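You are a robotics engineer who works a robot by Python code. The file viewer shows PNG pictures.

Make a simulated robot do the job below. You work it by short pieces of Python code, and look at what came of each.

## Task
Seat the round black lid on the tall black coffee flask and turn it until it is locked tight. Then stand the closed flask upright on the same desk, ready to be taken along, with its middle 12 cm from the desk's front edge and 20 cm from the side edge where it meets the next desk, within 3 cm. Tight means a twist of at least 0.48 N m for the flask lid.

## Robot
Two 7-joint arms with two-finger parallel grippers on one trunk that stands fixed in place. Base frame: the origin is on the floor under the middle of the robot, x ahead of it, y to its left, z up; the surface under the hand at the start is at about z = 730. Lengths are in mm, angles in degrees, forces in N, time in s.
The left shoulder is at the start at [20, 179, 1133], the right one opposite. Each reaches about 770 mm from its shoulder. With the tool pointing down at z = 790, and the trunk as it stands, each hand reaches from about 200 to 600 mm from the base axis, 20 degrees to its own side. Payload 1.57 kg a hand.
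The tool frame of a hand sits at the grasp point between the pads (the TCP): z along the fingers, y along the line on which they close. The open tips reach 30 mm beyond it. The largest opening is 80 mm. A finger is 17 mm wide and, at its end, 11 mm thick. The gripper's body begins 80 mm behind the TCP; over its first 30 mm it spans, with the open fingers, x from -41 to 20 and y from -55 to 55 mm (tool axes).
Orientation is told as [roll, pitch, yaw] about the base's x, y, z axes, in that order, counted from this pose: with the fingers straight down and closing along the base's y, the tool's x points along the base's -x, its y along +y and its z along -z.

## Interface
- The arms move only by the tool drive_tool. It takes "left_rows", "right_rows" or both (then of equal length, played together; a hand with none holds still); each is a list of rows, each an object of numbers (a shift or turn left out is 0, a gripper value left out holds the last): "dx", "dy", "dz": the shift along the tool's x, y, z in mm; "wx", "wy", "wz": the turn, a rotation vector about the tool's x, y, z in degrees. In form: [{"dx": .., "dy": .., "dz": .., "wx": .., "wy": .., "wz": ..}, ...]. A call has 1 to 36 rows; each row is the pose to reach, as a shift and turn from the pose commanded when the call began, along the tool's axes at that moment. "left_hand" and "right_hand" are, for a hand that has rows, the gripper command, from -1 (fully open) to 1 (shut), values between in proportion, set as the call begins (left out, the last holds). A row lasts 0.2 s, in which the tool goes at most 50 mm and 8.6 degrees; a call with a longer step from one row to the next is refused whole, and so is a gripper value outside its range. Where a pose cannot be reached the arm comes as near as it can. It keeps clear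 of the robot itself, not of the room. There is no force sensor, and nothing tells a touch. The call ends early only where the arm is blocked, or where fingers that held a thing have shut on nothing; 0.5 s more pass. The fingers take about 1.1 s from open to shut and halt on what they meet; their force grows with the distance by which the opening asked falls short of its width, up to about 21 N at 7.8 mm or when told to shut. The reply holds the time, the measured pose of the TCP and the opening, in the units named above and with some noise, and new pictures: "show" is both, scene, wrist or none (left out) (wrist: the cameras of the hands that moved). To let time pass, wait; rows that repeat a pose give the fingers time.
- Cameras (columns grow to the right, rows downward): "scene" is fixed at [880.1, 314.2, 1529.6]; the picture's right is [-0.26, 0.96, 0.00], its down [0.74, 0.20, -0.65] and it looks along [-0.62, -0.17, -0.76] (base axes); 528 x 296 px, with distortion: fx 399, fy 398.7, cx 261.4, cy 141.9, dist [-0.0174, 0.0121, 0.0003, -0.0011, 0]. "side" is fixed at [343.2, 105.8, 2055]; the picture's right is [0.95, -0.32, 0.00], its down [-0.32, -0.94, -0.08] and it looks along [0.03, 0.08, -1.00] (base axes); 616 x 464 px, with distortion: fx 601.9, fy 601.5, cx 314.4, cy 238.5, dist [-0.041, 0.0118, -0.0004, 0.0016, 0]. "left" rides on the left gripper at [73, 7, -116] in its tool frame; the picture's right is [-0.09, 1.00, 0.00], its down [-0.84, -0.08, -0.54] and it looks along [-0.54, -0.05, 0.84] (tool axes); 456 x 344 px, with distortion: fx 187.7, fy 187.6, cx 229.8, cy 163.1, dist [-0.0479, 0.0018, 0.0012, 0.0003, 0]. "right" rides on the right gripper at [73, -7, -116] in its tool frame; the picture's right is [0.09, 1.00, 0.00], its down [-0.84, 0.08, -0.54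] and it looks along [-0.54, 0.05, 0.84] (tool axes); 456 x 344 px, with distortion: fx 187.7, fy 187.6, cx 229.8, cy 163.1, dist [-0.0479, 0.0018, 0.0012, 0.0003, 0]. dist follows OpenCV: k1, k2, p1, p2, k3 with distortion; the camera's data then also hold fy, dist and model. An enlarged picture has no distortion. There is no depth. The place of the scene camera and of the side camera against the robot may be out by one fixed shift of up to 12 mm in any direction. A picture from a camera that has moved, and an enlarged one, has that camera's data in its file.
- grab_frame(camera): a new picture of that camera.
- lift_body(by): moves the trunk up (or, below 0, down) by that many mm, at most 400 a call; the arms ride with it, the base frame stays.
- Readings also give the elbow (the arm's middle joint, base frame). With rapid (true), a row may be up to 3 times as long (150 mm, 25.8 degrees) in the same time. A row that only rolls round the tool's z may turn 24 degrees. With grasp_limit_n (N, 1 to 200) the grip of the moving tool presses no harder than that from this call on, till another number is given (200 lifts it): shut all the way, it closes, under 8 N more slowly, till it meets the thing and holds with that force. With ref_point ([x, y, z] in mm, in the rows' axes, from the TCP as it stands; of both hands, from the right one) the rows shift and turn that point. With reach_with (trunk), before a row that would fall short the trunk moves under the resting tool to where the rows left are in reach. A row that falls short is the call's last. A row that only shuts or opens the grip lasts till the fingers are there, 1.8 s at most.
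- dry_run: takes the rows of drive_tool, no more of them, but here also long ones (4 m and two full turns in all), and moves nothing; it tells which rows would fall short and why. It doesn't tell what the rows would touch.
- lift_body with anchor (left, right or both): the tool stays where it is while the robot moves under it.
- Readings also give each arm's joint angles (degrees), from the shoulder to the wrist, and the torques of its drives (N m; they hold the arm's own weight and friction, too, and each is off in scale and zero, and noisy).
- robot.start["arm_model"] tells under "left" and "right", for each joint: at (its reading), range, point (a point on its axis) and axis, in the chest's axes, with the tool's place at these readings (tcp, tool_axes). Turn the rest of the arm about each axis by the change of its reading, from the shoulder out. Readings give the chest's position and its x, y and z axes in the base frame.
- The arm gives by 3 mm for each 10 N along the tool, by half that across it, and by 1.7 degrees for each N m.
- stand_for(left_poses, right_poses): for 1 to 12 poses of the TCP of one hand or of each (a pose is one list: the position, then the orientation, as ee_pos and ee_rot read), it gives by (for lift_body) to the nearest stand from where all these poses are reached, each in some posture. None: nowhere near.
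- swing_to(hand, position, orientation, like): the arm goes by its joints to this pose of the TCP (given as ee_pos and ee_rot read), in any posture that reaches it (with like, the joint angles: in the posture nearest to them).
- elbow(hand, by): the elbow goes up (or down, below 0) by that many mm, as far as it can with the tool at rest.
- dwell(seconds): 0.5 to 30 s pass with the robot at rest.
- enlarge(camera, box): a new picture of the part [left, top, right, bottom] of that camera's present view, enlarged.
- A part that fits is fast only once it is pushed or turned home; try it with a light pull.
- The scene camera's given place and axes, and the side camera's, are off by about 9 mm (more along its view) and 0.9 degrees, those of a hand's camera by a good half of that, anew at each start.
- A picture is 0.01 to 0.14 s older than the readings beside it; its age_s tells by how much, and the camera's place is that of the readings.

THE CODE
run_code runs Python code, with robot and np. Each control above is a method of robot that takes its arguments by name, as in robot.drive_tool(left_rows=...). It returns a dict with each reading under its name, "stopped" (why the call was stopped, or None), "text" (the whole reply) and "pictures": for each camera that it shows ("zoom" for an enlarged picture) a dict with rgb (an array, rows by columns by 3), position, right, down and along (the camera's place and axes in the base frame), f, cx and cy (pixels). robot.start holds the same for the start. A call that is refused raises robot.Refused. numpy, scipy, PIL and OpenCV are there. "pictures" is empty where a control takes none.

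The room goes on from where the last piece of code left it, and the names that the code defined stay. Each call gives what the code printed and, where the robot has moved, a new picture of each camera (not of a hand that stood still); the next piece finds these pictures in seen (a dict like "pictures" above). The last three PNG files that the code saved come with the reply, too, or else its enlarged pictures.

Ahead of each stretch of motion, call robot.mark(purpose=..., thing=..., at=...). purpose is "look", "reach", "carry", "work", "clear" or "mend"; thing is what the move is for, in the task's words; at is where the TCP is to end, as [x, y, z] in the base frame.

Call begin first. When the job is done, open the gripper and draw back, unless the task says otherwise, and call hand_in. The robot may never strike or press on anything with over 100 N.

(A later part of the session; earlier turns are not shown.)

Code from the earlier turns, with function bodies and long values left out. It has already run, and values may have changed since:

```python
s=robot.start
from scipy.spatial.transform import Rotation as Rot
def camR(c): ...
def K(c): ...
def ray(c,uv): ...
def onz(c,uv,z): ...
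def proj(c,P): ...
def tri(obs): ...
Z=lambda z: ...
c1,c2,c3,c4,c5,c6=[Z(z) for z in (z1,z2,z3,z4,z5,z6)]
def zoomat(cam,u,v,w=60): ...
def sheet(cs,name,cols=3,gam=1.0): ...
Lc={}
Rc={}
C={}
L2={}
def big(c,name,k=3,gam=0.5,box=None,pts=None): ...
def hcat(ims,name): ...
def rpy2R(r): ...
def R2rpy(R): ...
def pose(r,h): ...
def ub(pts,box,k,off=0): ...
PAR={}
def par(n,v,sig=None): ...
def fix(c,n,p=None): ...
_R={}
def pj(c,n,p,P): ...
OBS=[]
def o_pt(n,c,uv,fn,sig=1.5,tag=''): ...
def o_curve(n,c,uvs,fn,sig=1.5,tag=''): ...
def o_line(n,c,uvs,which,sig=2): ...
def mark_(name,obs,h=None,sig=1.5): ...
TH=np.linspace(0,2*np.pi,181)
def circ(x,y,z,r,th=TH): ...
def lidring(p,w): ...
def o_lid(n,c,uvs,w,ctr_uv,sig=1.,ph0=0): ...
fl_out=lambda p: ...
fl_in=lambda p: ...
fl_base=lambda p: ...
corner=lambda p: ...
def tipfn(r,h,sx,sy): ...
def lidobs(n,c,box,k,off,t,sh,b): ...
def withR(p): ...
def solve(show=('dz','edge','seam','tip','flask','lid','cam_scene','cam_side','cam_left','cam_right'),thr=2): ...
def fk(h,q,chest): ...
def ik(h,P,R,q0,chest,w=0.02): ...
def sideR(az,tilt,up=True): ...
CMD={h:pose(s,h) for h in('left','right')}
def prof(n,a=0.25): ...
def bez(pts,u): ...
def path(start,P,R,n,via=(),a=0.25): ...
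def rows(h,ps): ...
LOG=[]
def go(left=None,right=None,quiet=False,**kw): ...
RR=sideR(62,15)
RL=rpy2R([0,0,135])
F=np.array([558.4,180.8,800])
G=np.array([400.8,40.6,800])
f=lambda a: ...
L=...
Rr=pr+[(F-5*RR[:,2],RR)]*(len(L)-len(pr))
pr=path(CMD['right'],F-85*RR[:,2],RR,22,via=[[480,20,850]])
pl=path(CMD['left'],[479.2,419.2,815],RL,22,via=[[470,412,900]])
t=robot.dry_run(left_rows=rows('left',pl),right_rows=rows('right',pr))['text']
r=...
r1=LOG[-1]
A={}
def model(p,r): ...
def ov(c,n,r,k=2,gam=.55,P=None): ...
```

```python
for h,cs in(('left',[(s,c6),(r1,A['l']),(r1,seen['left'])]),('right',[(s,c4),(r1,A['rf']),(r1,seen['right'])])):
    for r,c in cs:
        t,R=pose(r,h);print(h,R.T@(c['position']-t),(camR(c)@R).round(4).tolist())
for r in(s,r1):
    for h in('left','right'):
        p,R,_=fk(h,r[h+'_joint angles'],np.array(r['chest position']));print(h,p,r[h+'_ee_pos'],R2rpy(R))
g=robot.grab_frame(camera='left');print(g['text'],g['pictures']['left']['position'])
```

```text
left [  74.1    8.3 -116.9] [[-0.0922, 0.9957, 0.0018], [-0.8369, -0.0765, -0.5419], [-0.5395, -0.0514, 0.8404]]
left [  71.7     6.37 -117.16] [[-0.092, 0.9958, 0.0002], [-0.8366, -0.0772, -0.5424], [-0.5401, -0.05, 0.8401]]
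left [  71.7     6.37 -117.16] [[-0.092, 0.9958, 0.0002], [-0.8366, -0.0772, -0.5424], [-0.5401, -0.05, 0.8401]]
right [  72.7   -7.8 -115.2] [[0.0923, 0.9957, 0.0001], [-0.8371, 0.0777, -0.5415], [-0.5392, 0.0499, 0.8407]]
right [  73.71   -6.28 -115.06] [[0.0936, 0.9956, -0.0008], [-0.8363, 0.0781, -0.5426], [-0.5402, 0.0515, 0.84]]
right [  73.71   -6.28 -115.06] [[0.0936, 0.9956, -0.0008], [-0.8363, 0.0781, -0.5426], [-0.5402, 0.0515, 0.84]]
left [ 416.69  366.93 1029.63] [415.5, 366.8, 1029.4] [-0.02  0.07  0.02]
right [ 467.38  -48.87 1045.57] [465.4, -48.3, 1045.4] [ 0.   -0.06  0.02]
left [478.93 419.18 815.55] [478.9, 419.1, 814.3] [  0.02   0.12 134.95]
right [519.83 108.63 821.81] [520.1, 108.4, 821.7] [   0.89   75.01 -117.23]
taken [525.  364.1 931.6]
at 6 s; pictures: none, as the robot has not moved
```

```python
def orth(M):
    U,_,Vt=np.linalg.svd(np.array(M));return U@Vt
NOM={'left':(np.array([73,7,-116.]),orth([[-.0922,.9957,0],[-.8366,-.0775,-.5423],[-.54,-.05,.8402]])),
     'right':(np.array([73,-7,-116.]),orth([[.0922,.9957,0],[-.8366,.0775,-.5423],[-.54,.05,.8402]]))}
STOP={};TIE={}
def addstop(name,r,h,c=None,cmd=None):
    ps=[pose(r,h)]
    if c is not None:
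        R=camR(c).T@NOM[h][1];ps.append((c['position']-R@NOM[h][0],R))
    Rm=orth(sum(p[1] for p in ps))
    if cmd is not None: ps.append((np.array(cmd),None))
    STOP[name]=(np.mean([p[0] for p in ps],0),Rm);print(name,[p[0] for p in ps],R2rpy(Rm))
    par('st_'+name,np.zeros(6),[.05]*3+[.45]*3)
def tool(p,name):
    k='_T'+name
    if k not in p:
        e=p['st_'+name];p[k]=(STOP[name][0]+e[3:],Rot.from_rotvec(np.radians(e[:3])).as_matrix()@STOP[name][1])
    return p[k]
def tie(name,*cs):
    for c in cs: TIE[id(c)]=name;_R[id(c)]=(camR(c),c)
def campose(c,n,p):
    if id(c) in TIE:
        t,Rt=tool(p,TIE[id(c)]);return t+Rt@NOM[n][0],NOM[n][1]@Rt.T
    if id(c) not in _R: _R[id(c)]=(camR(c),c)
    return c['position'],_R[id(c)][0]
def pj(c,n,p,P):
    pos,R=campose(c,n,p);e=p['cam_'+n]
    q=((np.reshape(P,(-1,3))-pos)@R.T-e[3:])@p['_R'+n].T
    return q[:,:2]/q[:,2:]*c['f']+[c['cx'],c['cy']]
addstop('L0',s,'left',c6);addstop('R0',s,'right',c4);addstop('L1',r1,'left',A['l'],CMD['left'][0]);addstop('R1',r1,'right',A['rf'],CMD['right'][0])
tie('L0',c6,*Lc.values(),L2['e1'],L2['e2'],L2['s1'],L2['s2']);tie('R0',c4,c5,*Rc.values(),L2['rs1'],L2['rs2']);tie('L1',A['l']);tie('R1',A['rl'],A['rf'],A['rb'])
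def tipf(st,sx,sy):
    def f(p):
        t,R=tool(p,st);return t+R@(p['tip']*[sx,sy,1])
    return f
OBS[:]=[o for o in OBS if not o[0].endswith(':tip')]
for h,st,cz,uv,sx,sy in[('left','L0',Lc['f1'],(269,116),1,-1),('left','L0',Lc['f1'],(298,220),-1,-1),('left','L0',Lc['f2'],(168,109),1,1),('left','L0',Lc['f2'],(162,221),-1,1),
  ('right','R0',Rc['f1'],(299,89),1,-1),('right','R0',Rc['f1'],(304,187),-1,-1),('right','R0',Rc['stir'],(309,75),1,1),('right','R0',Rc['stir'],(285,170),-1,1)]:
    o_pt(h,cz,np.array(uv,float),tipf(st,sx,sy),2,'tip')
for st,cz,uv,sx,sy in[('R0',C['rf'],(247,227),-1,-1),('R0',C['rf'],(268,192),1,-1),('R0',C['corner'],(283,163),-1,1),('L0',C['lf'],(112,187),-1,-1),('L0',C['lf'],(401,247),-1,1)]:
    o_pt('scene',cz,np.array(uv,float),tipf(st,sx,sy),4,'tip')
U=lambda pts,off=0,k=2:np.array(ub(pts,(0,0),k,off))
for n,cz,uv,st,sx,sy in[('right',A['rl'],U([(1502,236)],912)[0],'L1',-1,-1),('right',A['rl'],U([(1570,252)],912)[0],'L1',1,-1),('right',A['rl'],U([(1282,396)],912)[0],'L1',1,1),
   ('side',A['sf'],np.array([201,210.]),'R1',1,-1),('side',A['sf'],np.array([421,246.]),'R1',1,1),('scene',A['cf'],U([(1005,447)],616)[0],'R1',1,1),('scene',A['cf'],U([(1313,189)],616)[0],'R1',-1,-1)]:
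    o_pt(n,cz,uv,tipf(st,sx,sy),1.5,'tip1')
def o_verts(n,c,uvs,fn,sig=1.,tag='v'):
    p=withR(PAR);q=pj(c,n,p,fn(p));idx=np.argmin(((uvs[:,None]-q[None])**2).sum(2),1)
    OBS.append((f'{n}:{tag}',lambda p:((pj(c,n,p,fn(p)[idx])-uvs)/sig).ravel()))
LR=lambda w:(lambda p:lidring(p,w))
o_verts('left',A['l'],U([(353,157),(497,143),(624,204),(697,315),(699,438),(243,241),(201,361)]),LR('t'))
o_verts('left',A['l'],U([(344,119),(500,103),(642,170),(720,293),(721,431),(654,544),(545,610),(414,620),(294,573),(206,476),(177,346),(224,212)]),LR('s'))
o_verts('left',A['l'],U([(347,98),(500,82),(637,148)]),LR('b'))
o_verts('right',A['rl'],U([(1289,429),(1343,401),(1422,385),(1505,386),(1571,403)],912),LR('t'),1.5)
o_verts('right',A['rl'],U([(1261,488),(1297,524),(1377,546),(1620,490),(1628,450)],912),LR('s'),1.5)
o_verts('right',A['rl'],U([(1310,570),(1390,596),(1633,530)],912),LR('b'),1.5)
o_curve('right',A['rl'],U([(1470,654),(1350,625),(1600,612)],912),lambda p:circ(*p['lid'][:2],p['dz'][0]+1,p['lid'][8]),2,'plug')
o_curve('right',A['rf'],U([(118,262),(395,141),(799,335),(525,450)]),fl_out,1,'fout');o_curve('right',A['rf'],U([(174,263),(405,169),(746,322)]),fl_in,1.5,'fin')
o_curve('right',A['rb'],U([(1365,590),(1150,517),(1560,520)],912),fl_base,4,'fbase')
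mark_('cable',[('right',A['rf'],U([(737,180)])[0])],4,2.5);mark_('papB',[('right',A['rl'],U([(1393,207)],912)[0])],.3,1.5)
solve(show=('dz','edge','seam','tip','flask','lid','cam_scene','cam_side','cam_left','cam_right','st_L0','st_L1','st_R0','st_R1'))
p=withR(PAR)
for n in('L1','R1'): print(n,tool(p,n)[0],R2rpy(tool(p,n)[1]))
```

```text
L0 [array([ 415.5,  366.8, 1029.4]), array([ 414.33,  367.9 , 1030.27])] [-0.05  0.02  0.  ]
R0 [array([ 465.4,  -48.3, 1045.4]), array([ 465.59,  -49.11, 1044.53])] [-0.01  0.03  0.  ]
L1 [array([478.9, 419.1, 814.3]), array([478.42, 420.48, 815.47]), array([479.2, 419.2, 815. ])] [  0.09   0.1  134.91]
R1 [array([520.1, 108.4, 821.7]), array([521.41, 108.9 , 822.13]), array([519.85, 108.31, 822.  ])] [   0.77   75.09 -117.35]
cam_scene [-0.78 -0.4   0.24  0.07 -5.49 -1.75] +- [0.12 0.11 0.05 1.55 1.69 1.07]
cam_side [-0.28 -0.08  0.11  0.38 -2.99  9.78] +- [0.08 0.08 0.07 1.56 1.65 1.46]
cam_left [-0.25  0.19 -0.15  2.75 -1.68 12.35] +- [0.11 0.09 0.08 0.29 0.42 0.57]
cam_right [-0.25 -0.13  0.06  1.18 -2.7  -3.34] +- [0.08 0.05 0.07 0.21 0.37 0.58]
dz [729.58] +- [0.73]
edge [280.33   0.  ] +- [0.55 0.  ]
seam [-161.75   -0.  ] +- [0.69 0.  ]
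tip [ 8.16 40.79 29.77] +- [0.11 0.13 0.42]
flask [558.54 180.49 854.96  34.83  29.27  34.73] +- [0.31 0.32 0.47 0.11 0.14 0.38]
lid [479.5  419.5   -0.03  30.95 758.99  34.48 755.15 745.84  28.4 ] +- [0.33 0.35 0.11 0.09 0.54 0.08 0.54 0.57 0.57]
st_L0 [-0.    0.01 -0.01  0.17 -0.18 -0.33] +- [0.05 0.05 0.05 0.39 0.37 0.4 ]
st_R0 [ 0.   -0.01  0.01  0.02  0.1   0.34] +- [0.05 0.05 0.05 0.38 0.39 0.41]
st_L1 [ 0.01  0.   -0.   -0.09 -0.03  0.13] +- [0.05 0.05 0.05 0.35 0.36 0.36]
st_R1 [ 0.02  0.    0.   -0.05  0.12 -0.19] +- [0.05 0.05 0.05 0.32 0.36 0.38]
cost 49.42479300426393 456
   right:fout [ 0.2  -4.21  0.36 -0.72]
L1 [478.75 419.56 815.05] [  0.09   0.09 134.91]
R1 [520.41 108.66 821.76] [   0.72   75.1  -117.39]
at 6 s; pictures: none, as the robot has not moved
```

```python
F=np.array([558.5,180.5,800])
robot.mark(purpose='reach',thing='round black lid (left hand) and coffee flask (right hand)',at=[479.6,419.4,777])
r=go(left=path(CMD['left'],[479.6,419.4,777],None,8,a=.35),right=path(CMD['right'],F-3*RR[:,2],None,8,a=.35))
r2=r
B={}
B['l']=zoomat('left',228,150,140);B['rl']=zoomat('right',110,70,76);B['cl']=zoomat('scene',360,260,88);B['sf']=zoomat('side',400,225,100)
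hcat([ov(B['l'],'left',r),ov(B['rl'],'right',r)],'a.png')
hcat([ov(B['sf'],'side',r,1),ov(B['cl'],'scene',r)],'c.png')
```

```text
time_s: 8.2
left_ee_pos: [477.5, 420.5, 777.4]
left_ee_rot: [0.1, 0.1, 134.8]
left_finger_gap: 79.9
left_joint angles: [68.5, 51.8, -67.0, 53.9, 76.1, -86.9, 134.8]
left_joint torques: [13.41, 3.31, 4.98, 0.79, 0.06, -0.03, -0.09]
left_elbow: [209.3, 392.9, 1009.3]
right_ee_pos: [558.0, 177.2, 800.7]
right_ee_rot: [0.6, 75.1, -117.5]
right_finger_gap: 79.9
right_joint angles: [50.0, 2.2, -59.2, 54.1, -77.9, 21.9, -63.3]
right_joint torques: [12.03, 0.05, 1.46, 5.23, 0.25, -0.43, 0.17]
right_elbow: [253.1, -165.6, 896.9]
left joints allow a turn about the tool's z of: [300.0, -40.0]
right joints allow a turn about the tool's z of: [320.0, -110.0]
trunk travel left (down, up): [-126.0, 444.0]
chest position: [-0.7, -0.4, 1073.2]
chest axes: [[1.0, 0.0, 0.0], [0.0, 1.0, -0.0001], [0.0, 0.0001, 1.0]]
at 8 s; pictures: scene, right, left, side, a.png, c.png
```

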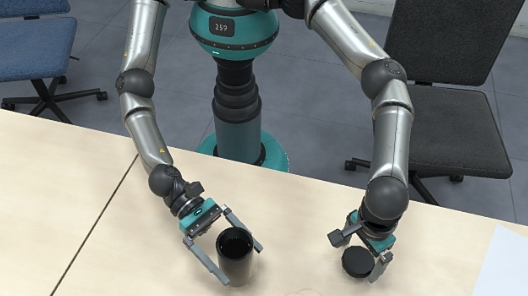

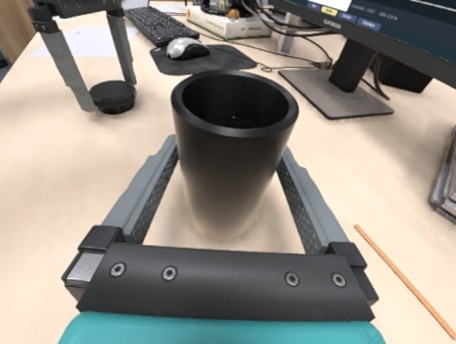

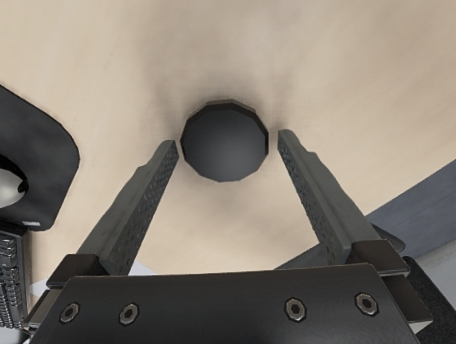

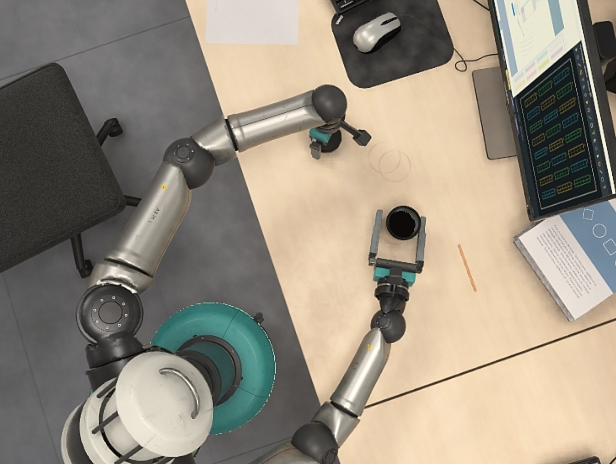

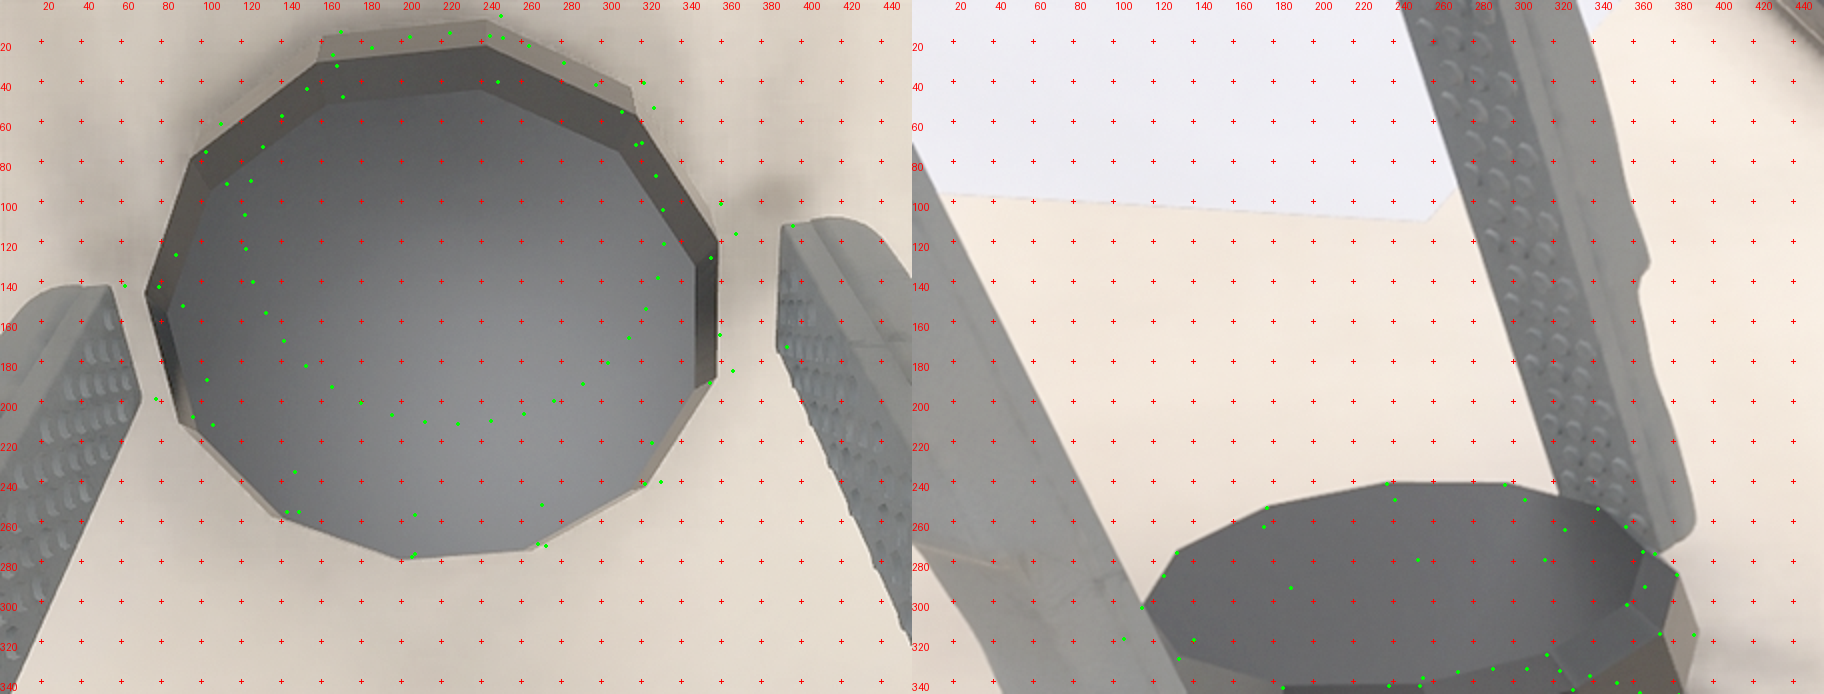

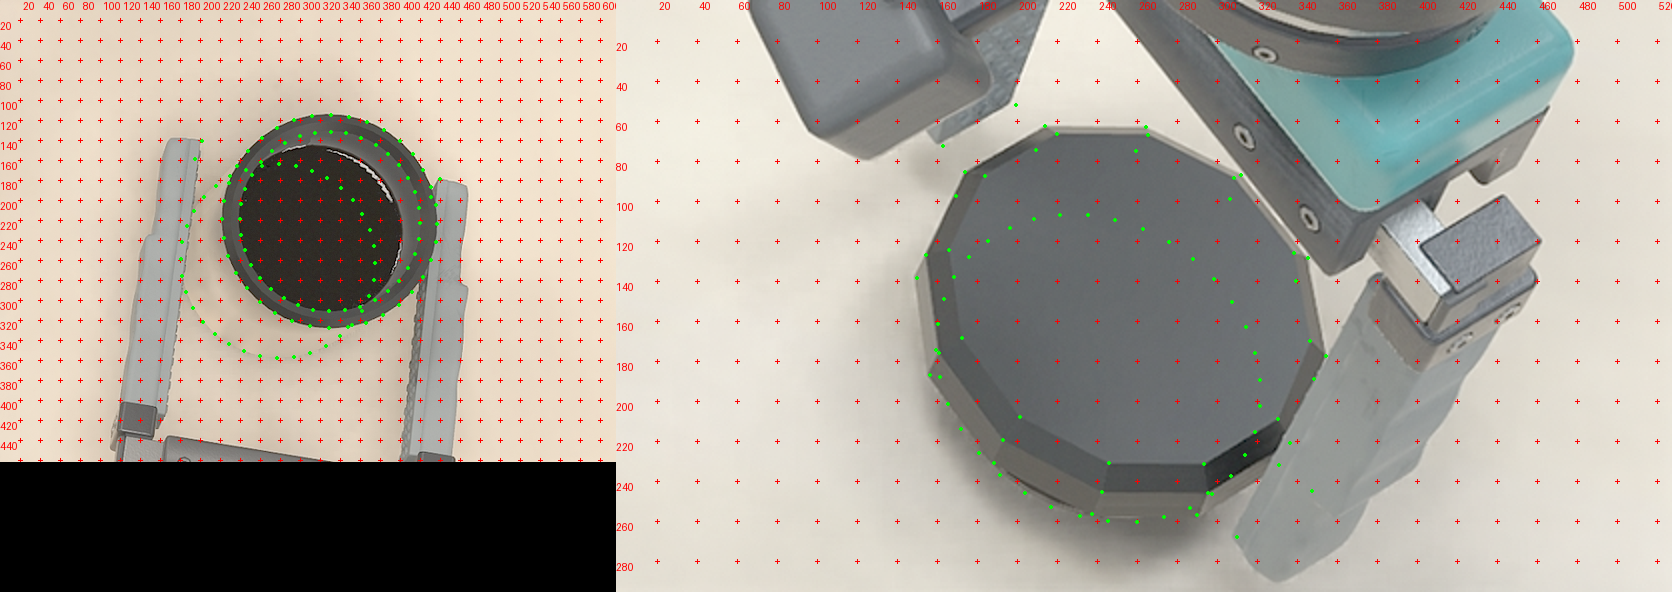

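```python
addstop('L2',r2,'left',B['l'],CMD['left'][0]);tie('L2',B['l'])
o_verts('left',B['l'],U([(328,104),(482,89),(619,151),(695,265),(695,389),(211,190),(167,313)]),LR('t'))
o_verts('left',B['l'],U([(317,62),(486,45),(637,115),(718,241),(717,378),(645,488),(178,423),(144,293),(190,158)]),LR('s'))
o_verts('left',B['l'],U([(486,19),(629,87)]),LR('b'))
o_pt('scene',B['cl'],U([(938,145)],616)[0],tipf('L2',1,1),1.5,'tip2');o_pt('scene',B['cl'],U([(1010,104)],616)[0],tipf('L2',-1,1),1.5,'tip2')
solve()
p=withR(PAR);t,R=tool(p,'L2');print(t,R2rpy(R));print('lid band bottom in tool',R.T@(np.r_[p['lid'][:2],p['lid'][7]]-t))
```

```text
L2 [array([477.5, 420.5, 777.4]), array([478.85, 421.12, 778.01]), array([479.6, 419.4, 777. ])] [  0.06   0.12 134.79]
cam_scene [-0.75 -0.43  0.23 -0.16 -5.71 -2.07] +- [0.12 0.11 0.05 1.54 1.68 1.05]
cam_side [-0.31 -0.09  0.1   0.16 -2.52  9.49] +- [0.08 0.08 0.07 1.55 1.67 1.43]
cam_left [-0.22  0.17 -0.17  2.7  -1.8  12.32] +- [0.1  0.08 0.08 0.28 0.4  0.54]
cam_right [-0.23 -0.13  0.04  1.17 -2.77 -3.28] +- [0.08 0.05 0.07 0.21 0.36 0.58]
dz [729.37] +- [0.71]
edge [280.43   0.  ] +- [0.54 0.  ]
seam [-161.64   -0.  ] +- [0.68 0.  ]
tip [ 8.16 40.81 29.85] +- [0.11 0.13 0.41]
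flask [558.74 180.59 854.85  34.84  29.28  34.71] +- [0.3  0.31 0.46 0.11 0.14 0.38]
lid [479.77 419.79  -0.08  30.96 758.84  34.49 755.02 745.56  28.38] +- [0.3  0.31 0.1  0.08 0.51 0.08 0.52 0.54 0.57]
cost 55.291097394033464 502
   right:fout [ 0.22 -4.2   0.37 -0.68]
   right:cable [-1.27 -2.02]
[478.11 419.84 777.57] [  0.06   0.12 134.8 ]
lid band bottom in tool [ 1.14 -1.17 32.01]
at 8 s; pictures: none, as the robot has not moved
```

```python
r=go(left=[CMD['left']],right=[CMD['right']],left_hand=1,right_hand=1);r3=r
D={}
D['l']=zoomat('left',228,142,140);D['rf']=zoomat('right',235,105,150);D['cf']=zoomat('scene',235,250,88);D['sf']=zoomat('side',400,225,100)
hcat([ov(D['l'],'left',r),ov(D['rf'],'right',r)],'a.png')
hcat([ov(D['sf'],'side',r,1),ov(D['cf'],'scene',r)],'c.png')
```

```text
time_s: 9.2
left_ee_pos: [477.6, 420.5, 777.6]
left_ee_rot: [0.0, 0.1, 134.8]
left_finger_gap: 65.8
left_joint angles: [68.5, 51.8, -67.0, 53.9, 76.1, -86.9, 134.7]
left_joint torques: [12.94, 3.33, 4.86, 1.31, 0.09, 0.02, 0.0]
left_elbow: [209.3, 392.9, 1009.3]
right_ee_pos: [557.9, 177.1, 800.8]
right_ee_rot: [0.6, 75.1, -117.4]
right_finger_gap: 69.6
right_joint angles: [49.9, 2.2, -59.1, 54.0, -77.8, 22.0, -63.6]
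right_joint torques: [11.92, 0.07, 1.98, 4.81, 0.3, -0.29, 0.07]
right_elbow: [253.1, -165.6, 896.9]
left joints allow a turn about the tool's z of: [300.0, -40.0]
right joints allow a turn about the tool's z of: [320.0, -110.0]
trunk travel left (down, up): [-126.0, 444.0]
chest position: [-0.7, -0.5, 1073.2]
chest axes: [[1.0, 0.0, 0.0], [0.0, 1.0, 0.0], [0.0, 0.0, 1.0]]
at 9 s; pictures: scene, right, left, side, a.png, c.png
```

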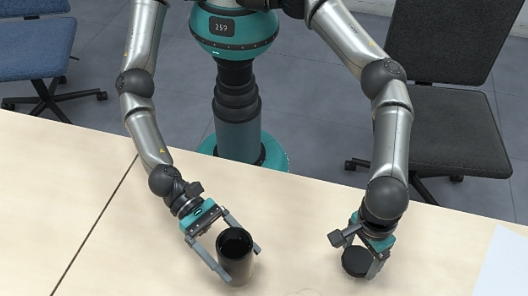

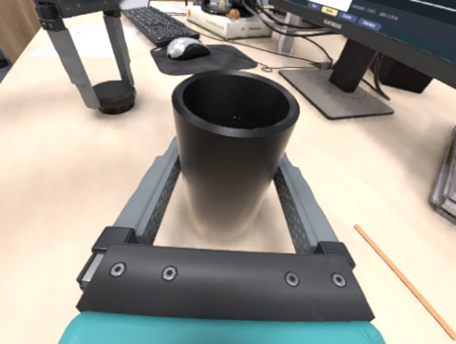

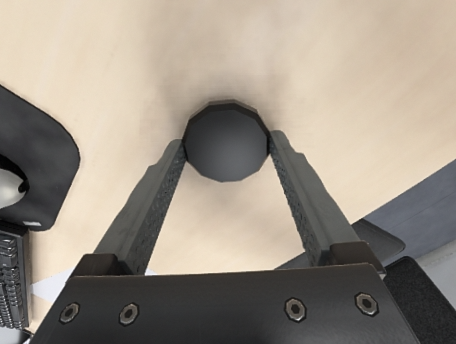

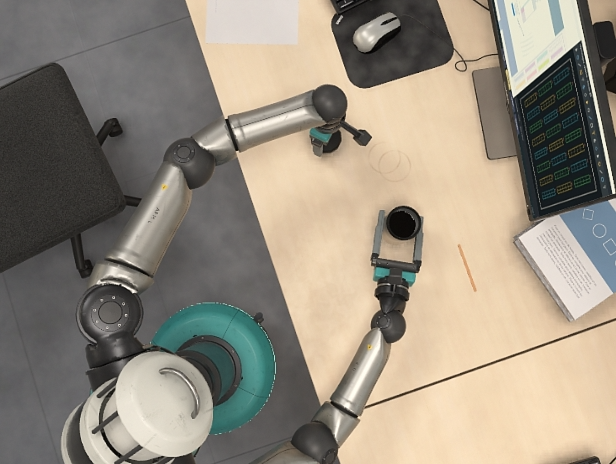

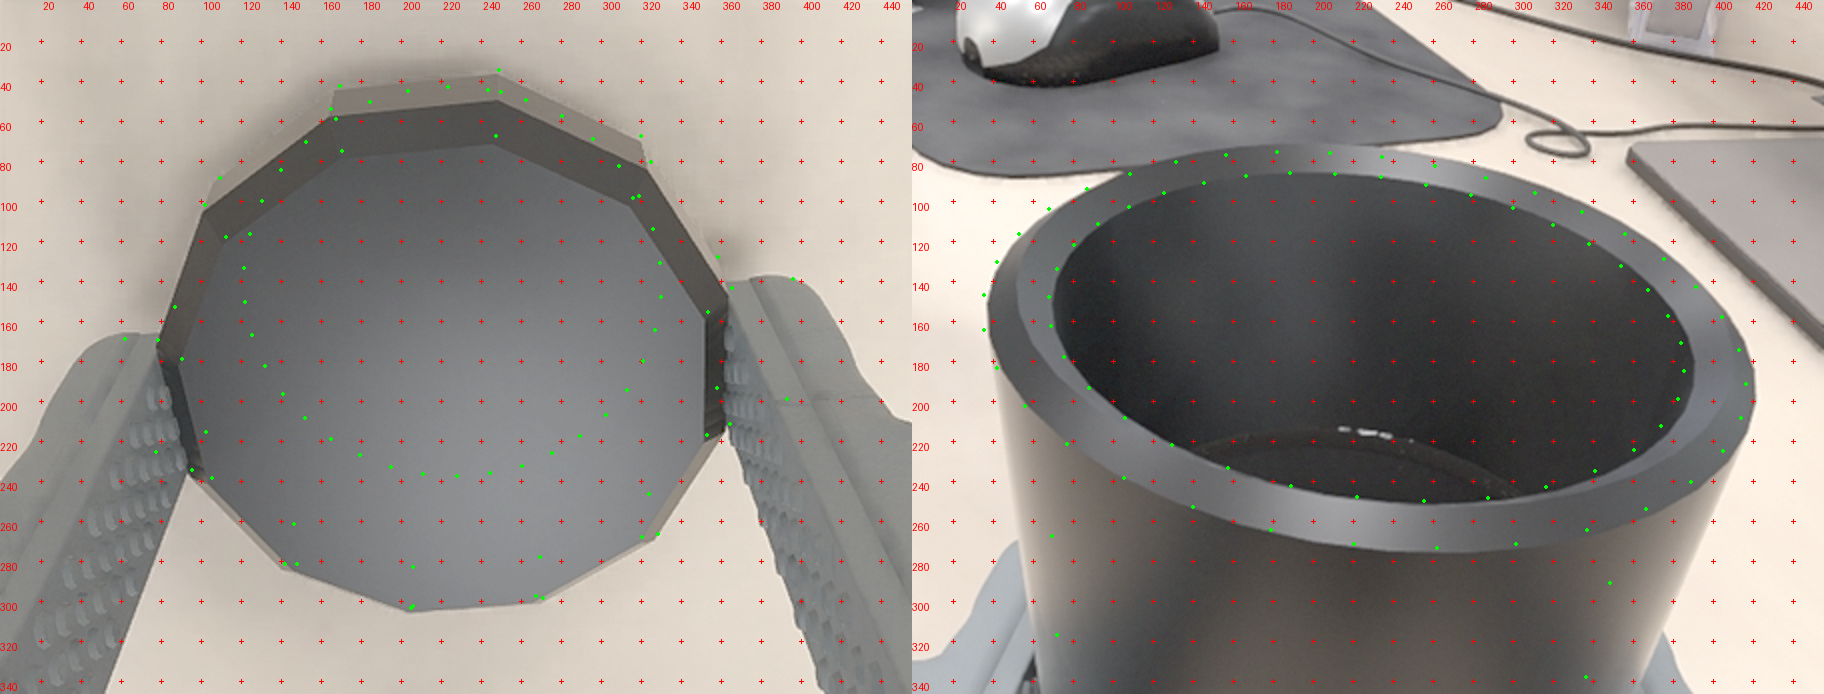

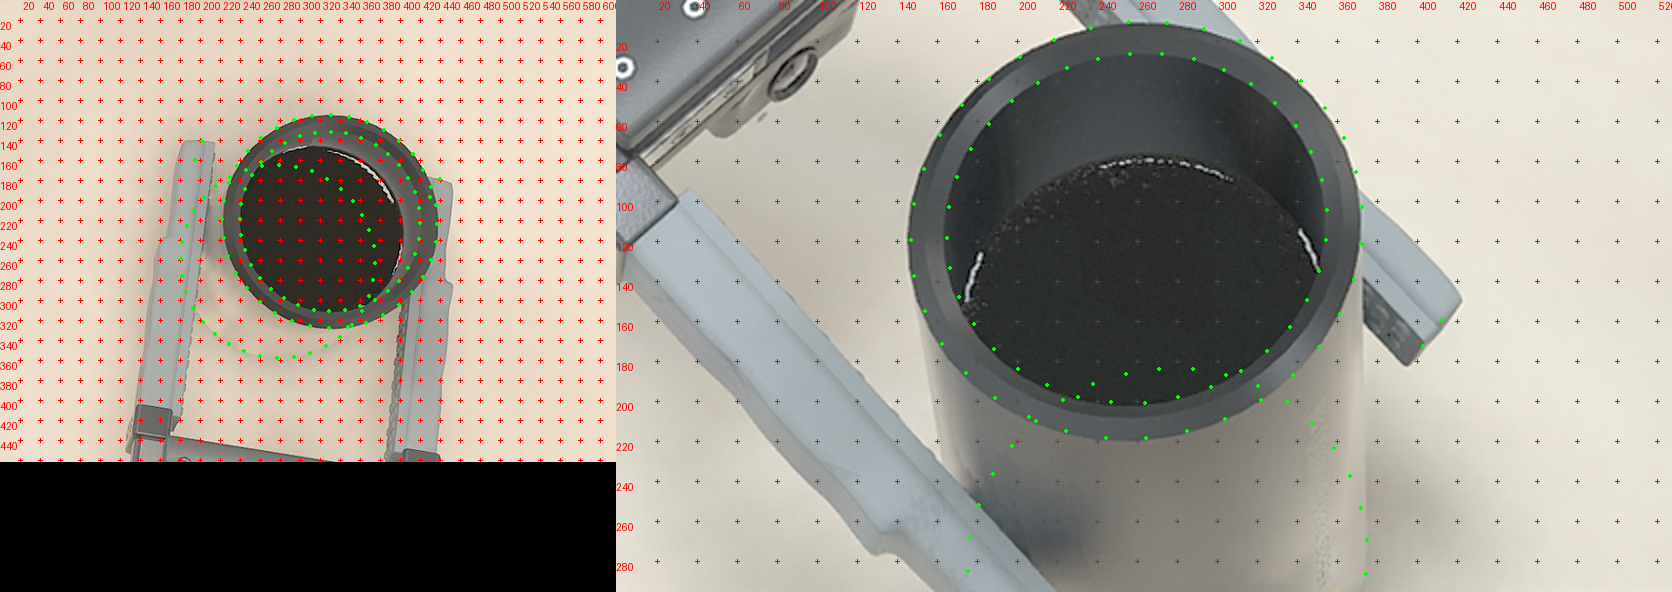

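```python
T=np.array([558.4,180.8,912])
robot.mark(purpose='carry',thing='round black lid',at=[558.4,180.8,893])
pl=path(CMD['left'],T,rpy2R([0,0,142]),15,via=[[479.6,419.4,930],[545,222,965]],a=.3)
print(np.array([np.r_[p,np.linalg.norm(p[:2]-F[:2])] for p,_ in pl]))
r=go(left=pl);r4=r
E={}
E['l']=zoomat('left',228,142,140);E['rf']=zoomat('right',235,80,190);E['cf']=zoomat('scene',235,235,88)
hcat([ov(E['l'],'left',r),ov(E['rf'],'right',r)],'a.png')
hcat([ov(E['cf'],'scene',r,3)],'c.png')
```

```text
[[479.62 419.33 781.79 251.52]
 [479.94 418.38 795.7  250.51]
 [481.26 414.39 817.33 246.31]
 [484.6  404.29 844.41 235.68]
 [491.05 384.83 873.82 215.18]
 [499.35 359.76 897.31 188.76]
 [508.91 330.86 915.01 158.33]
 [519.13 299.96 927.1  125.78]
 [529.41 268.85 933.71  93.01]
 [539.16 239.33 935.01  61.93]
 [547.77 213.22 931.15  34.44]
 [553.29 196.41 924.67  16.75]
 [556.44 186.81 918.22   6.64]
 [557.96 182.15 913.64   1.74]
 [558.4  180.8  912.     0.32]]
time_s: 12.7
left_ee_pos: [558.7, 181.6, 911.4]
left_ee_rot: [0.1, 0.0, 142.1]
left_finger_gap: 65.8
left_joint angles: [87.0, 19.6, -66.2, 43.8, 71.3, -103.4, 163.5]
left_joint torques: [16.52, -0.09, 4.03, 2.06, 0.03, 0.03, 0.03]
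left_elbow: [303.9, 252.0, 1068.4]
right_ee_pos: [557.9, 177.2, 800.8]
right_ee_rot: [0.6, 75.1, -117.4]
right_finger_gap: 69.5
right_joint angles: [49.9, 2.2, -59.0, 54.1, -77.8, 22.0, -63.7]
right_joint torques: [11.1, -0.84, 1.99, 4.74, 0.26, -0.28, 0.1]
right_elbow: [253.1, -165.6, 896.9]
left joints allow a turn about the tool's z of: [330.0, -10.0]
trunk travel left (down, up): [-126.0, 444.0]
chest position: [-0.7, -0.5, 1073.1]
chest axes: [[1.0, 0.0, 0.0], [0.0, 1.0, 0.0], [0.0, 0.0, 1.0]]
at 13 s; pictures: scene, left, side, a.png, c.png
```

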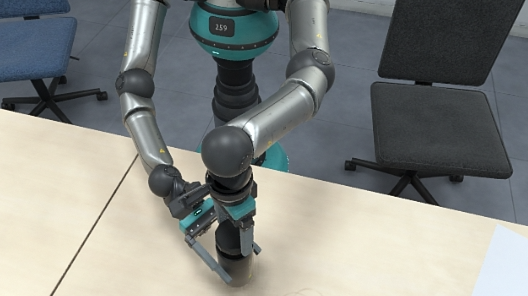

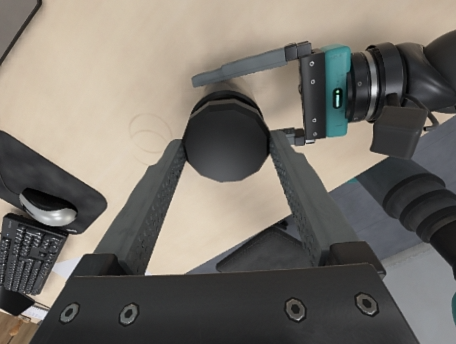

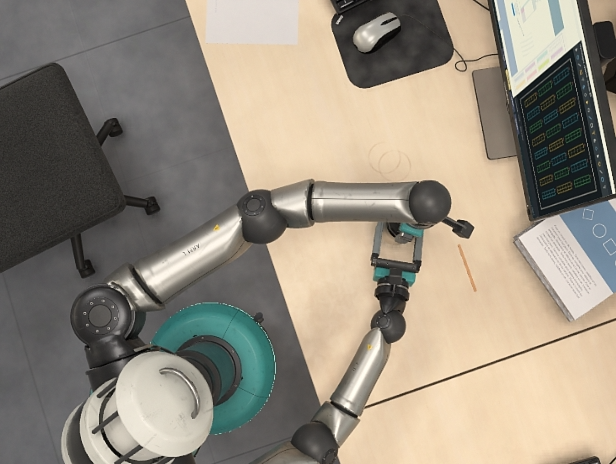

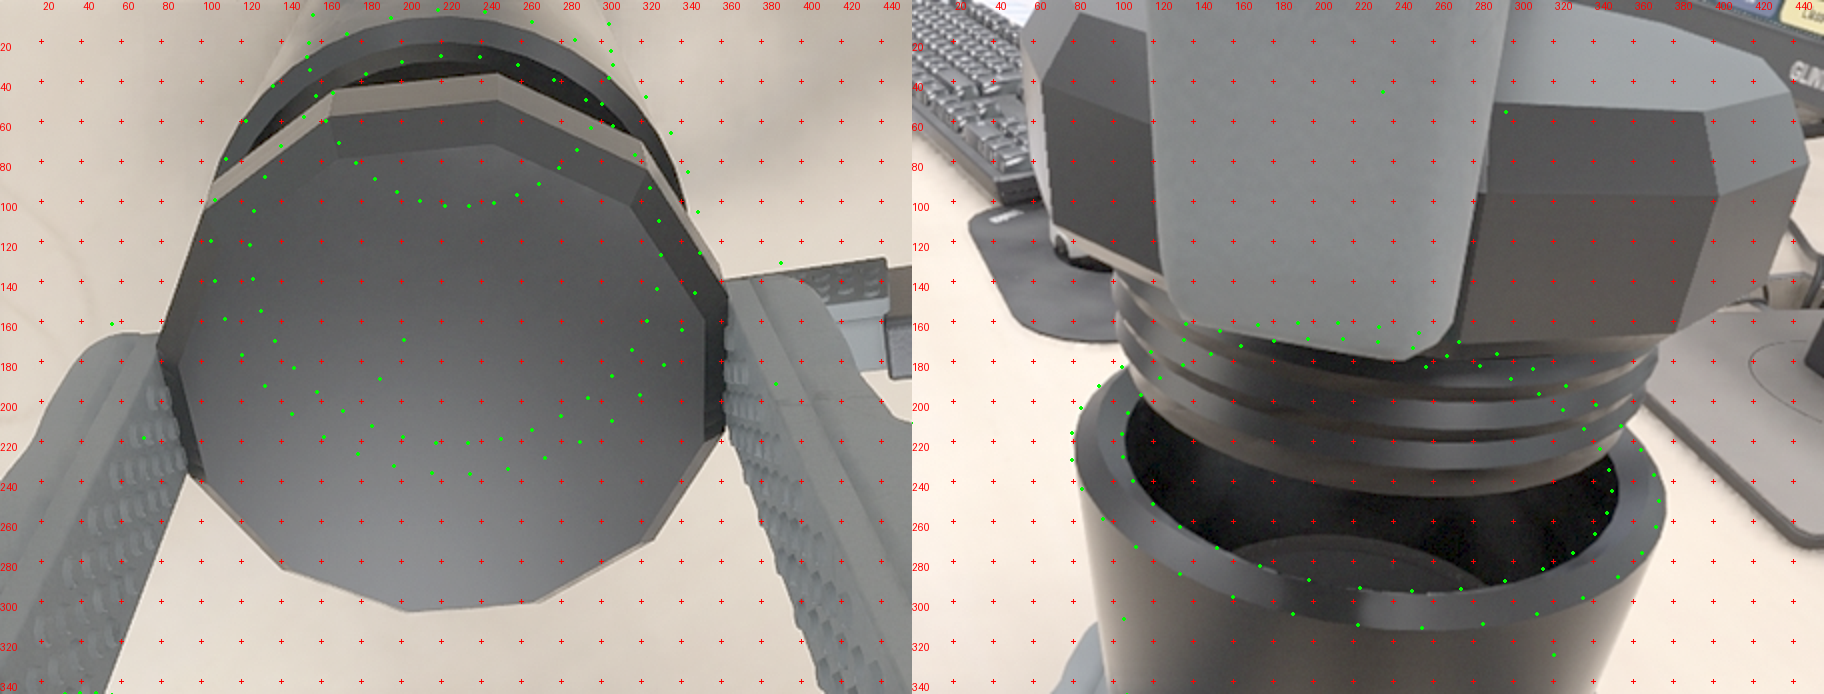

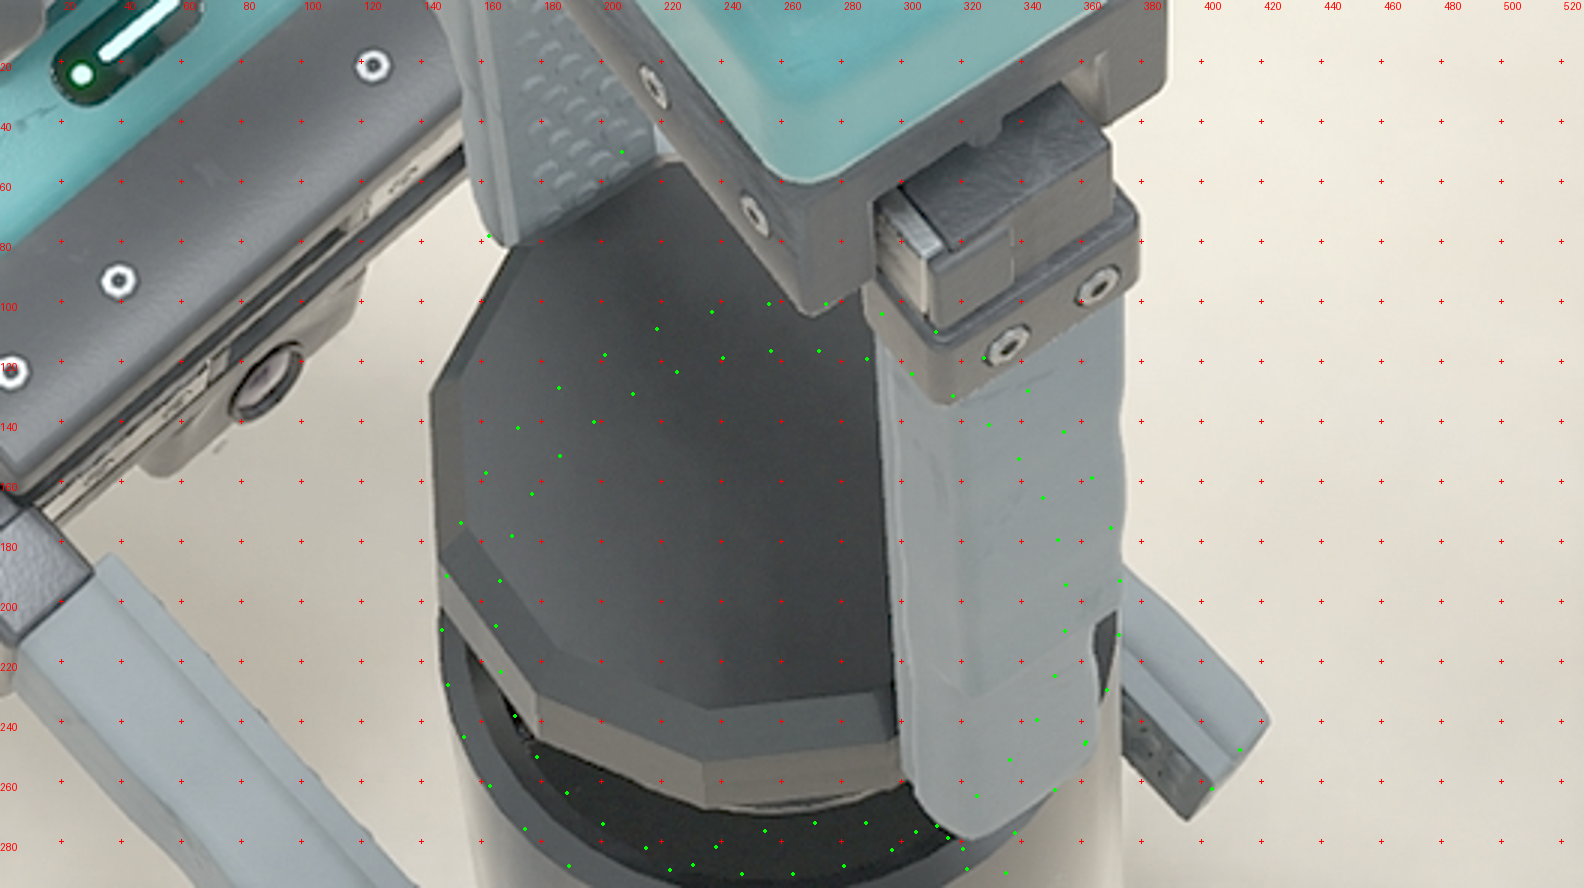

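```python
addstop('L4',r4,'left',E['l'],CMD['left'][0]);addstop('R4',r4,'right',E['rf'],CMD['right'][0]);tie('L4',E['l']);tie('R4',E['rf'],D['rf'])
par('inh',[1.1,0,32,0],[1,.5,.4,.5]);par('fsh',[0,0],1)
def lidh(st,w):
    def f(p):
        t,R=tool(p,st);x,y,ph,rt,zt,r,zs,zb,rp=p['lid'];i=p['inh'];z,rr={'t':(zt,rt),'s':(zs,r),'b':(zb,r)}[w]
        return circ(i[0],i[1],i[2]+zb-z,rr,np.radians(15+i[3]+30*np.arange(12)))@R.T+t
    return f
fo2=lambda p:fl_out(p)+np.r_[p['fsh'],0];fi2=lambda p:fl_in(p)+np.r_[p['fsh'],0]
o_verts('left',E['l'],U([(339,157),(495,144),(631,207),(705,322),(704,443),(222,243),(178,366)]),lidh('L4','t'))
o_verts('left',E['l'],U([(329,116),(498,100),(648,170),(728,297),(654,541),(156,346),(203,212)]),lidh('L4','s'))
o_verts('left',E['l'],U([(498,73),(334,90),(641,141)]),lidh('L4','b'))
o_curve('left',E['l'],U([(450,15),(270,86),(662,148)]),fo2,1.5,'fo2');o_curve('left',E['l'],U([(450,61)]),lambda p:fi2(p)-[0,0,0],6,'fi2')
o_verts('right',E['rf'],U([(1704,112),(1763,57),(1078,11)],912),lidh('L4','t'))
o_verts('right',E['rf'],U([(1719,196),(1809,160),(1041,82)],912),lidh('L4','s'))
o_verts('right',E['rf'],U([(1676,332),(1056,227)],912),lidh('L4','b'))
o_curve('right',E['rf'],U([(1074,450),(1666,503),(1420,630)],912),fo2,1,'fo2');o_curve('right',E['rf'],U([(1125,440),(1619,485)],912),fi2,1,'fi2')
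o_curve('right',D['rf'],U([(987,308),(1756,395),(1455,553)],912),fo2,1,'fo2');o_curve('right',D['rf'],U([(1053,305),(1695,370),(1310,172)],912),fi2,1,'fi2')
o_curve('scene',D['cf'],U([(908,238),(1145,23),(1361,222),(1125,441)],616),fo2,1,'fo2');o_curve('side',D['sf'],[(223,221),(331,115),(438,221),(331,329)],fo2,1,'fo2')
o_verts('scene',E['cf'],U([(429,393),(438,562),(537,694),(703,762)],0,3),lidh('L4','s'));o_verts('scene',E['cf'],U([(539,740),(703,808)],0,3),lidh('L4','b'));o_verts('scene',E['cf'],U([(708,708),(560,648)],0,3),lidh('L4','t'))
solve(show=('inh','fsh','flask','lid','dz','edge','seam'))
p=withR(PAR);t,R=tool(p,'L4');lc=t+R@p['inh'][:3];fc=p['flask'][:2]+p['fsh'];print(t,R2rpy(R),'lid',lc,'flask',fc)
```

```text
L4 [array([558.7, 181.6, 911.4]), array([557.71, 182.61, 912.63]), array([558.4, 180.8, 912. ])] [  0.12   0.02 142.09]
R4 [array([557.9, 177.2, 800.8]), array([557.56, 176.94, 800.85]), array([557.14, 177.94, 800.78])] [   0.63   75.13 -117.39]
dz [729.18] +- [0.62]
edge [280.66   0.  ] +- [0.5 0. ]
seam [-161.33   -0.  ] +- [0.65 0.  ]
flask [558.81 180.7  854.68  34.81  29.26  34.62] +- [0.26 0.27 0.33 0.07 0.1  0.37]
lid [479.85 419.86  -0.06  30.98 758.7   34.5  754.75 745.5   28.34] +- [0.28 0.3  0.1  0.07 0.39 0.07 0.39 0.39 0.57]
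inh [ 0.96 -0.   31.91  0.04] +- [0.19 0.14 0.3  0.13]
fsh [ 0.33 -0.21] +- [0.2  0.21]
cost 80.41931286670454 609
   right:fout [ 0.19 -4.24  0.51 -0.57]
   right:cable [-1.23 -2.04]
   right:v [-3.38  0.78  1.24 -0.27]
[557.89 181.36 912.41] [  0.13   0.02 142.11] lid [558.62 180.71 880.49] flask [559.13 180.49]
at 13 s; pictures: none, as the robot has not moved
```

```python
r=go(left=path(CMD['left'],[558.9,180.6,892.5],None,7,via=[[558.9,180.6,905]],a=.4));r5=r
def look(name='a.png'):
    v={'l':zoomat('left',228,142,140),'rf':zoomat('right',235,80,190),'cf':zoomat('scene',235,250,130)}
    hcat([big(v['l'],None,2,.55),big(v['rf'],None,2,.55)],name);big(v['cf'],'c.png',2,.6);return v
V5=look()
```

```text
time_s: 14.6
left_ee_pos: [558.8, 182.0, 892.8]
left_ee_rot: [0.1, 0.0, 142.1]
left_finger_gap: 65.8
left_joint angles: [84.8, 19.8, -66.2, 44.0, 70.6, -101.6, 163.3]
left_joint torques: [16.78, 0.17, 4.32, 1.49, -0.07, 0.19, -0.08]
left_elbow: [300.0, 252.3, 1059.6]
right_ee_pos: [557.9, 177.1, 800.8]
right_ee_rot: [0.6, 75.1, -117.4]
right_finger_gap: 69.6
right_joint angles: [49.9, 2.2, -59.0, 54.0, -77.7, 22.0, -63.8]
right_joint torques: [11.02, -0.72, 1.87, 4.65, 0.43, -0.08, -0.01]
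right_elbow: [253.1, -165.6, 896.9]
left joints allow a turn about the tool's z of: [330.0, -10.0]
trunk travel left (down, up): [-126.0, 444.0]
chest position: [-0.7, -0.5, 1073.1]
chest axes: [[1.0, 0.0, 0.0], [0.0, 1.0, 0.0], [0.0, 0.0, 1.0]]
at 15 s; pictures: scene, left, side, a.png, c.png
```

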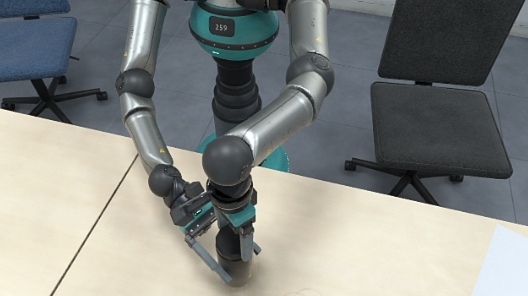

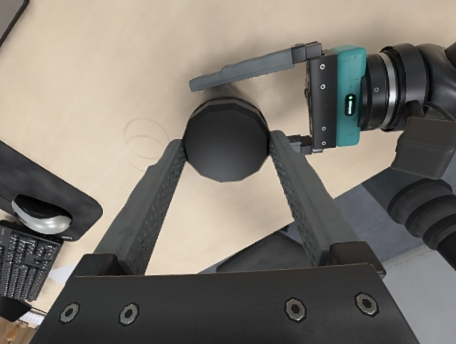

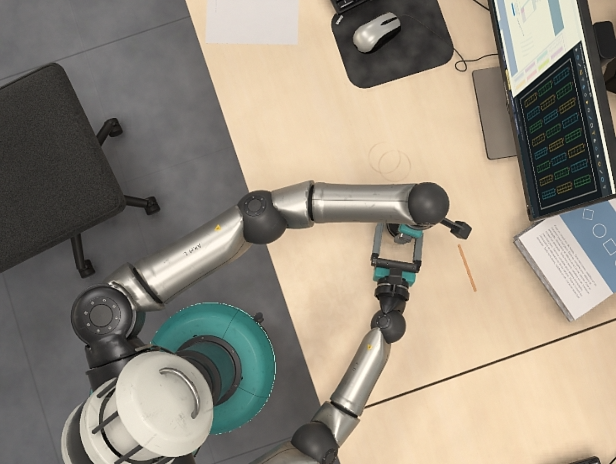

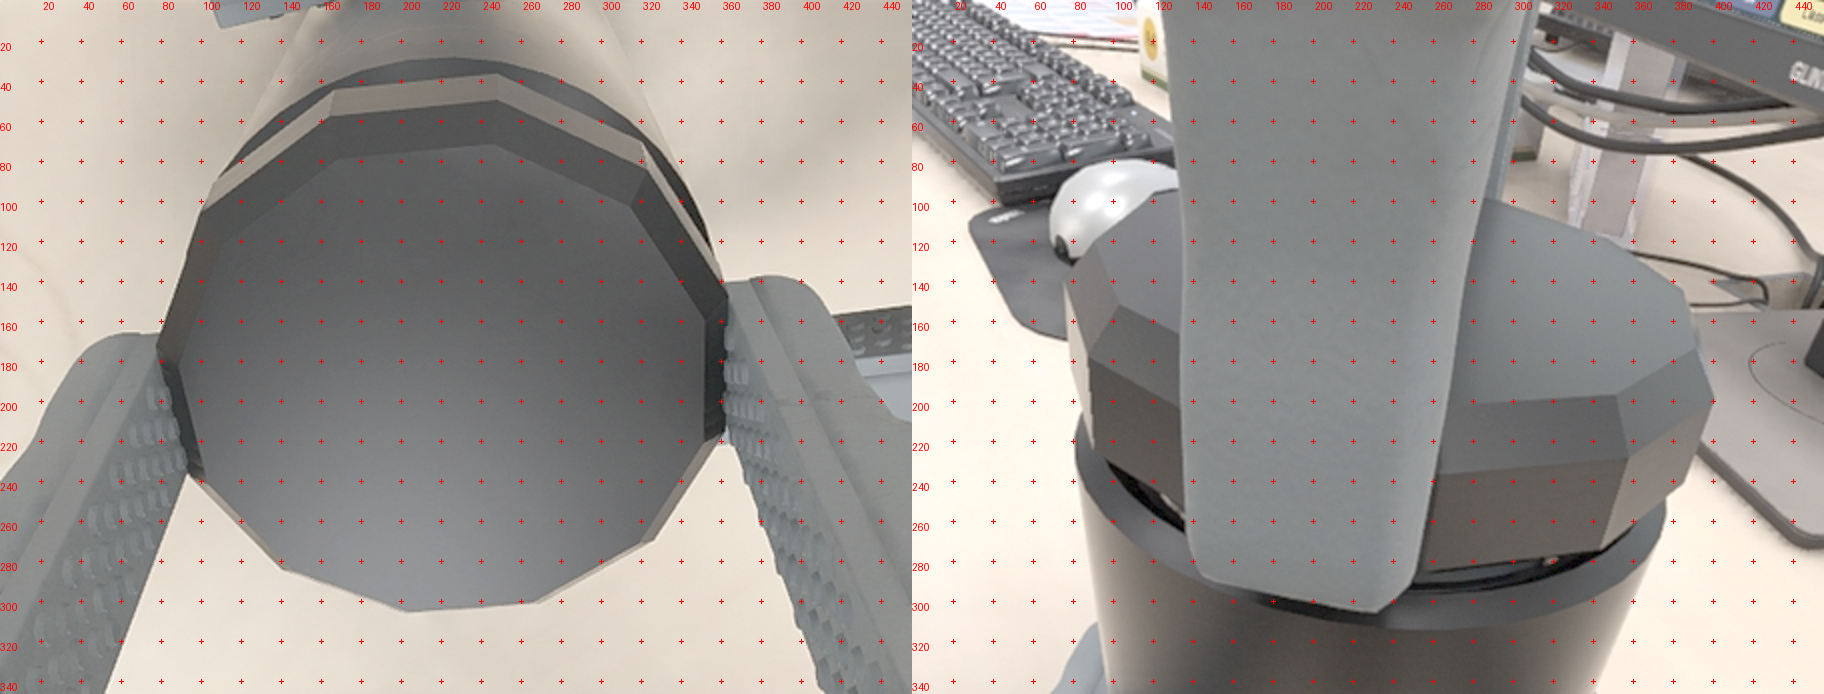

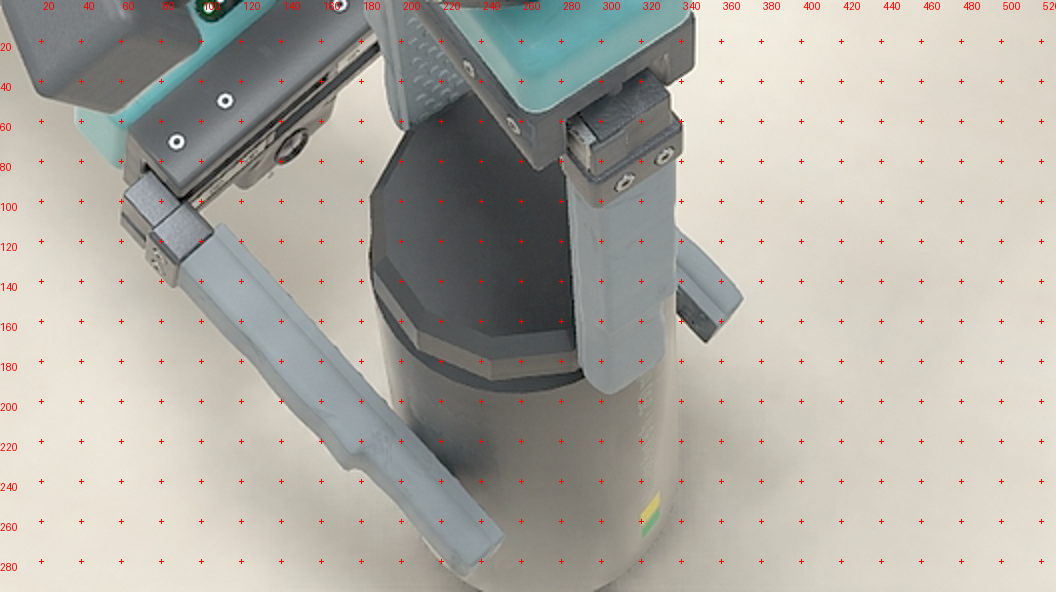

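```python
def brief(r): print(r['time_s'],r['stopped'],r['left_ee_pos'],r['left_ee_rot'],r['left_finger_gap'],r['left_joint torques'],'j7',r['left_joint angles'][6],'| R',r['right_ee_pos'],r['right_ee_rot'],r['right_finger_gap'],r['right_joint torques'])
for z in(889.8,888.0):
    r=go(left=path(CMD['left'],[558.9,180.6,z],None,2,a=.5),quiet=True);brief(r)
    if r['left_joint torques'][0]<15: break
V6=look()
```

```text
15.2 None [559.2, 181.7, 891.8] [0.1, 0.0, 142.1] 65.8 [15.25, 0.9, 4.3, 1.69, -0.06, 0.32, -0.01] j7 163.5 | R [557.9, 177.1, 800.8] [0.6, 75.2, -117.4] 69.6 [11.26, -1.33, 1.99, 4.81, 0.45, -0.11, 0.08]
15.7 None [558.9, 181.6, 891.8] [0.0, 0.1, 142.1] 65.8 [13.41, 0.05, 3.28, 0.8, -0.02, 0.34, -0.09] j7 163.7 | R [557.8, 177.0, 800.7] [0.9, 75.1, -117.4] 69.6 [11.56, -1.49, 1.57, 5.73, 0.4, -0.05, 0.04]
at 16 s; pictures: scene, side, a.png, c.png
```

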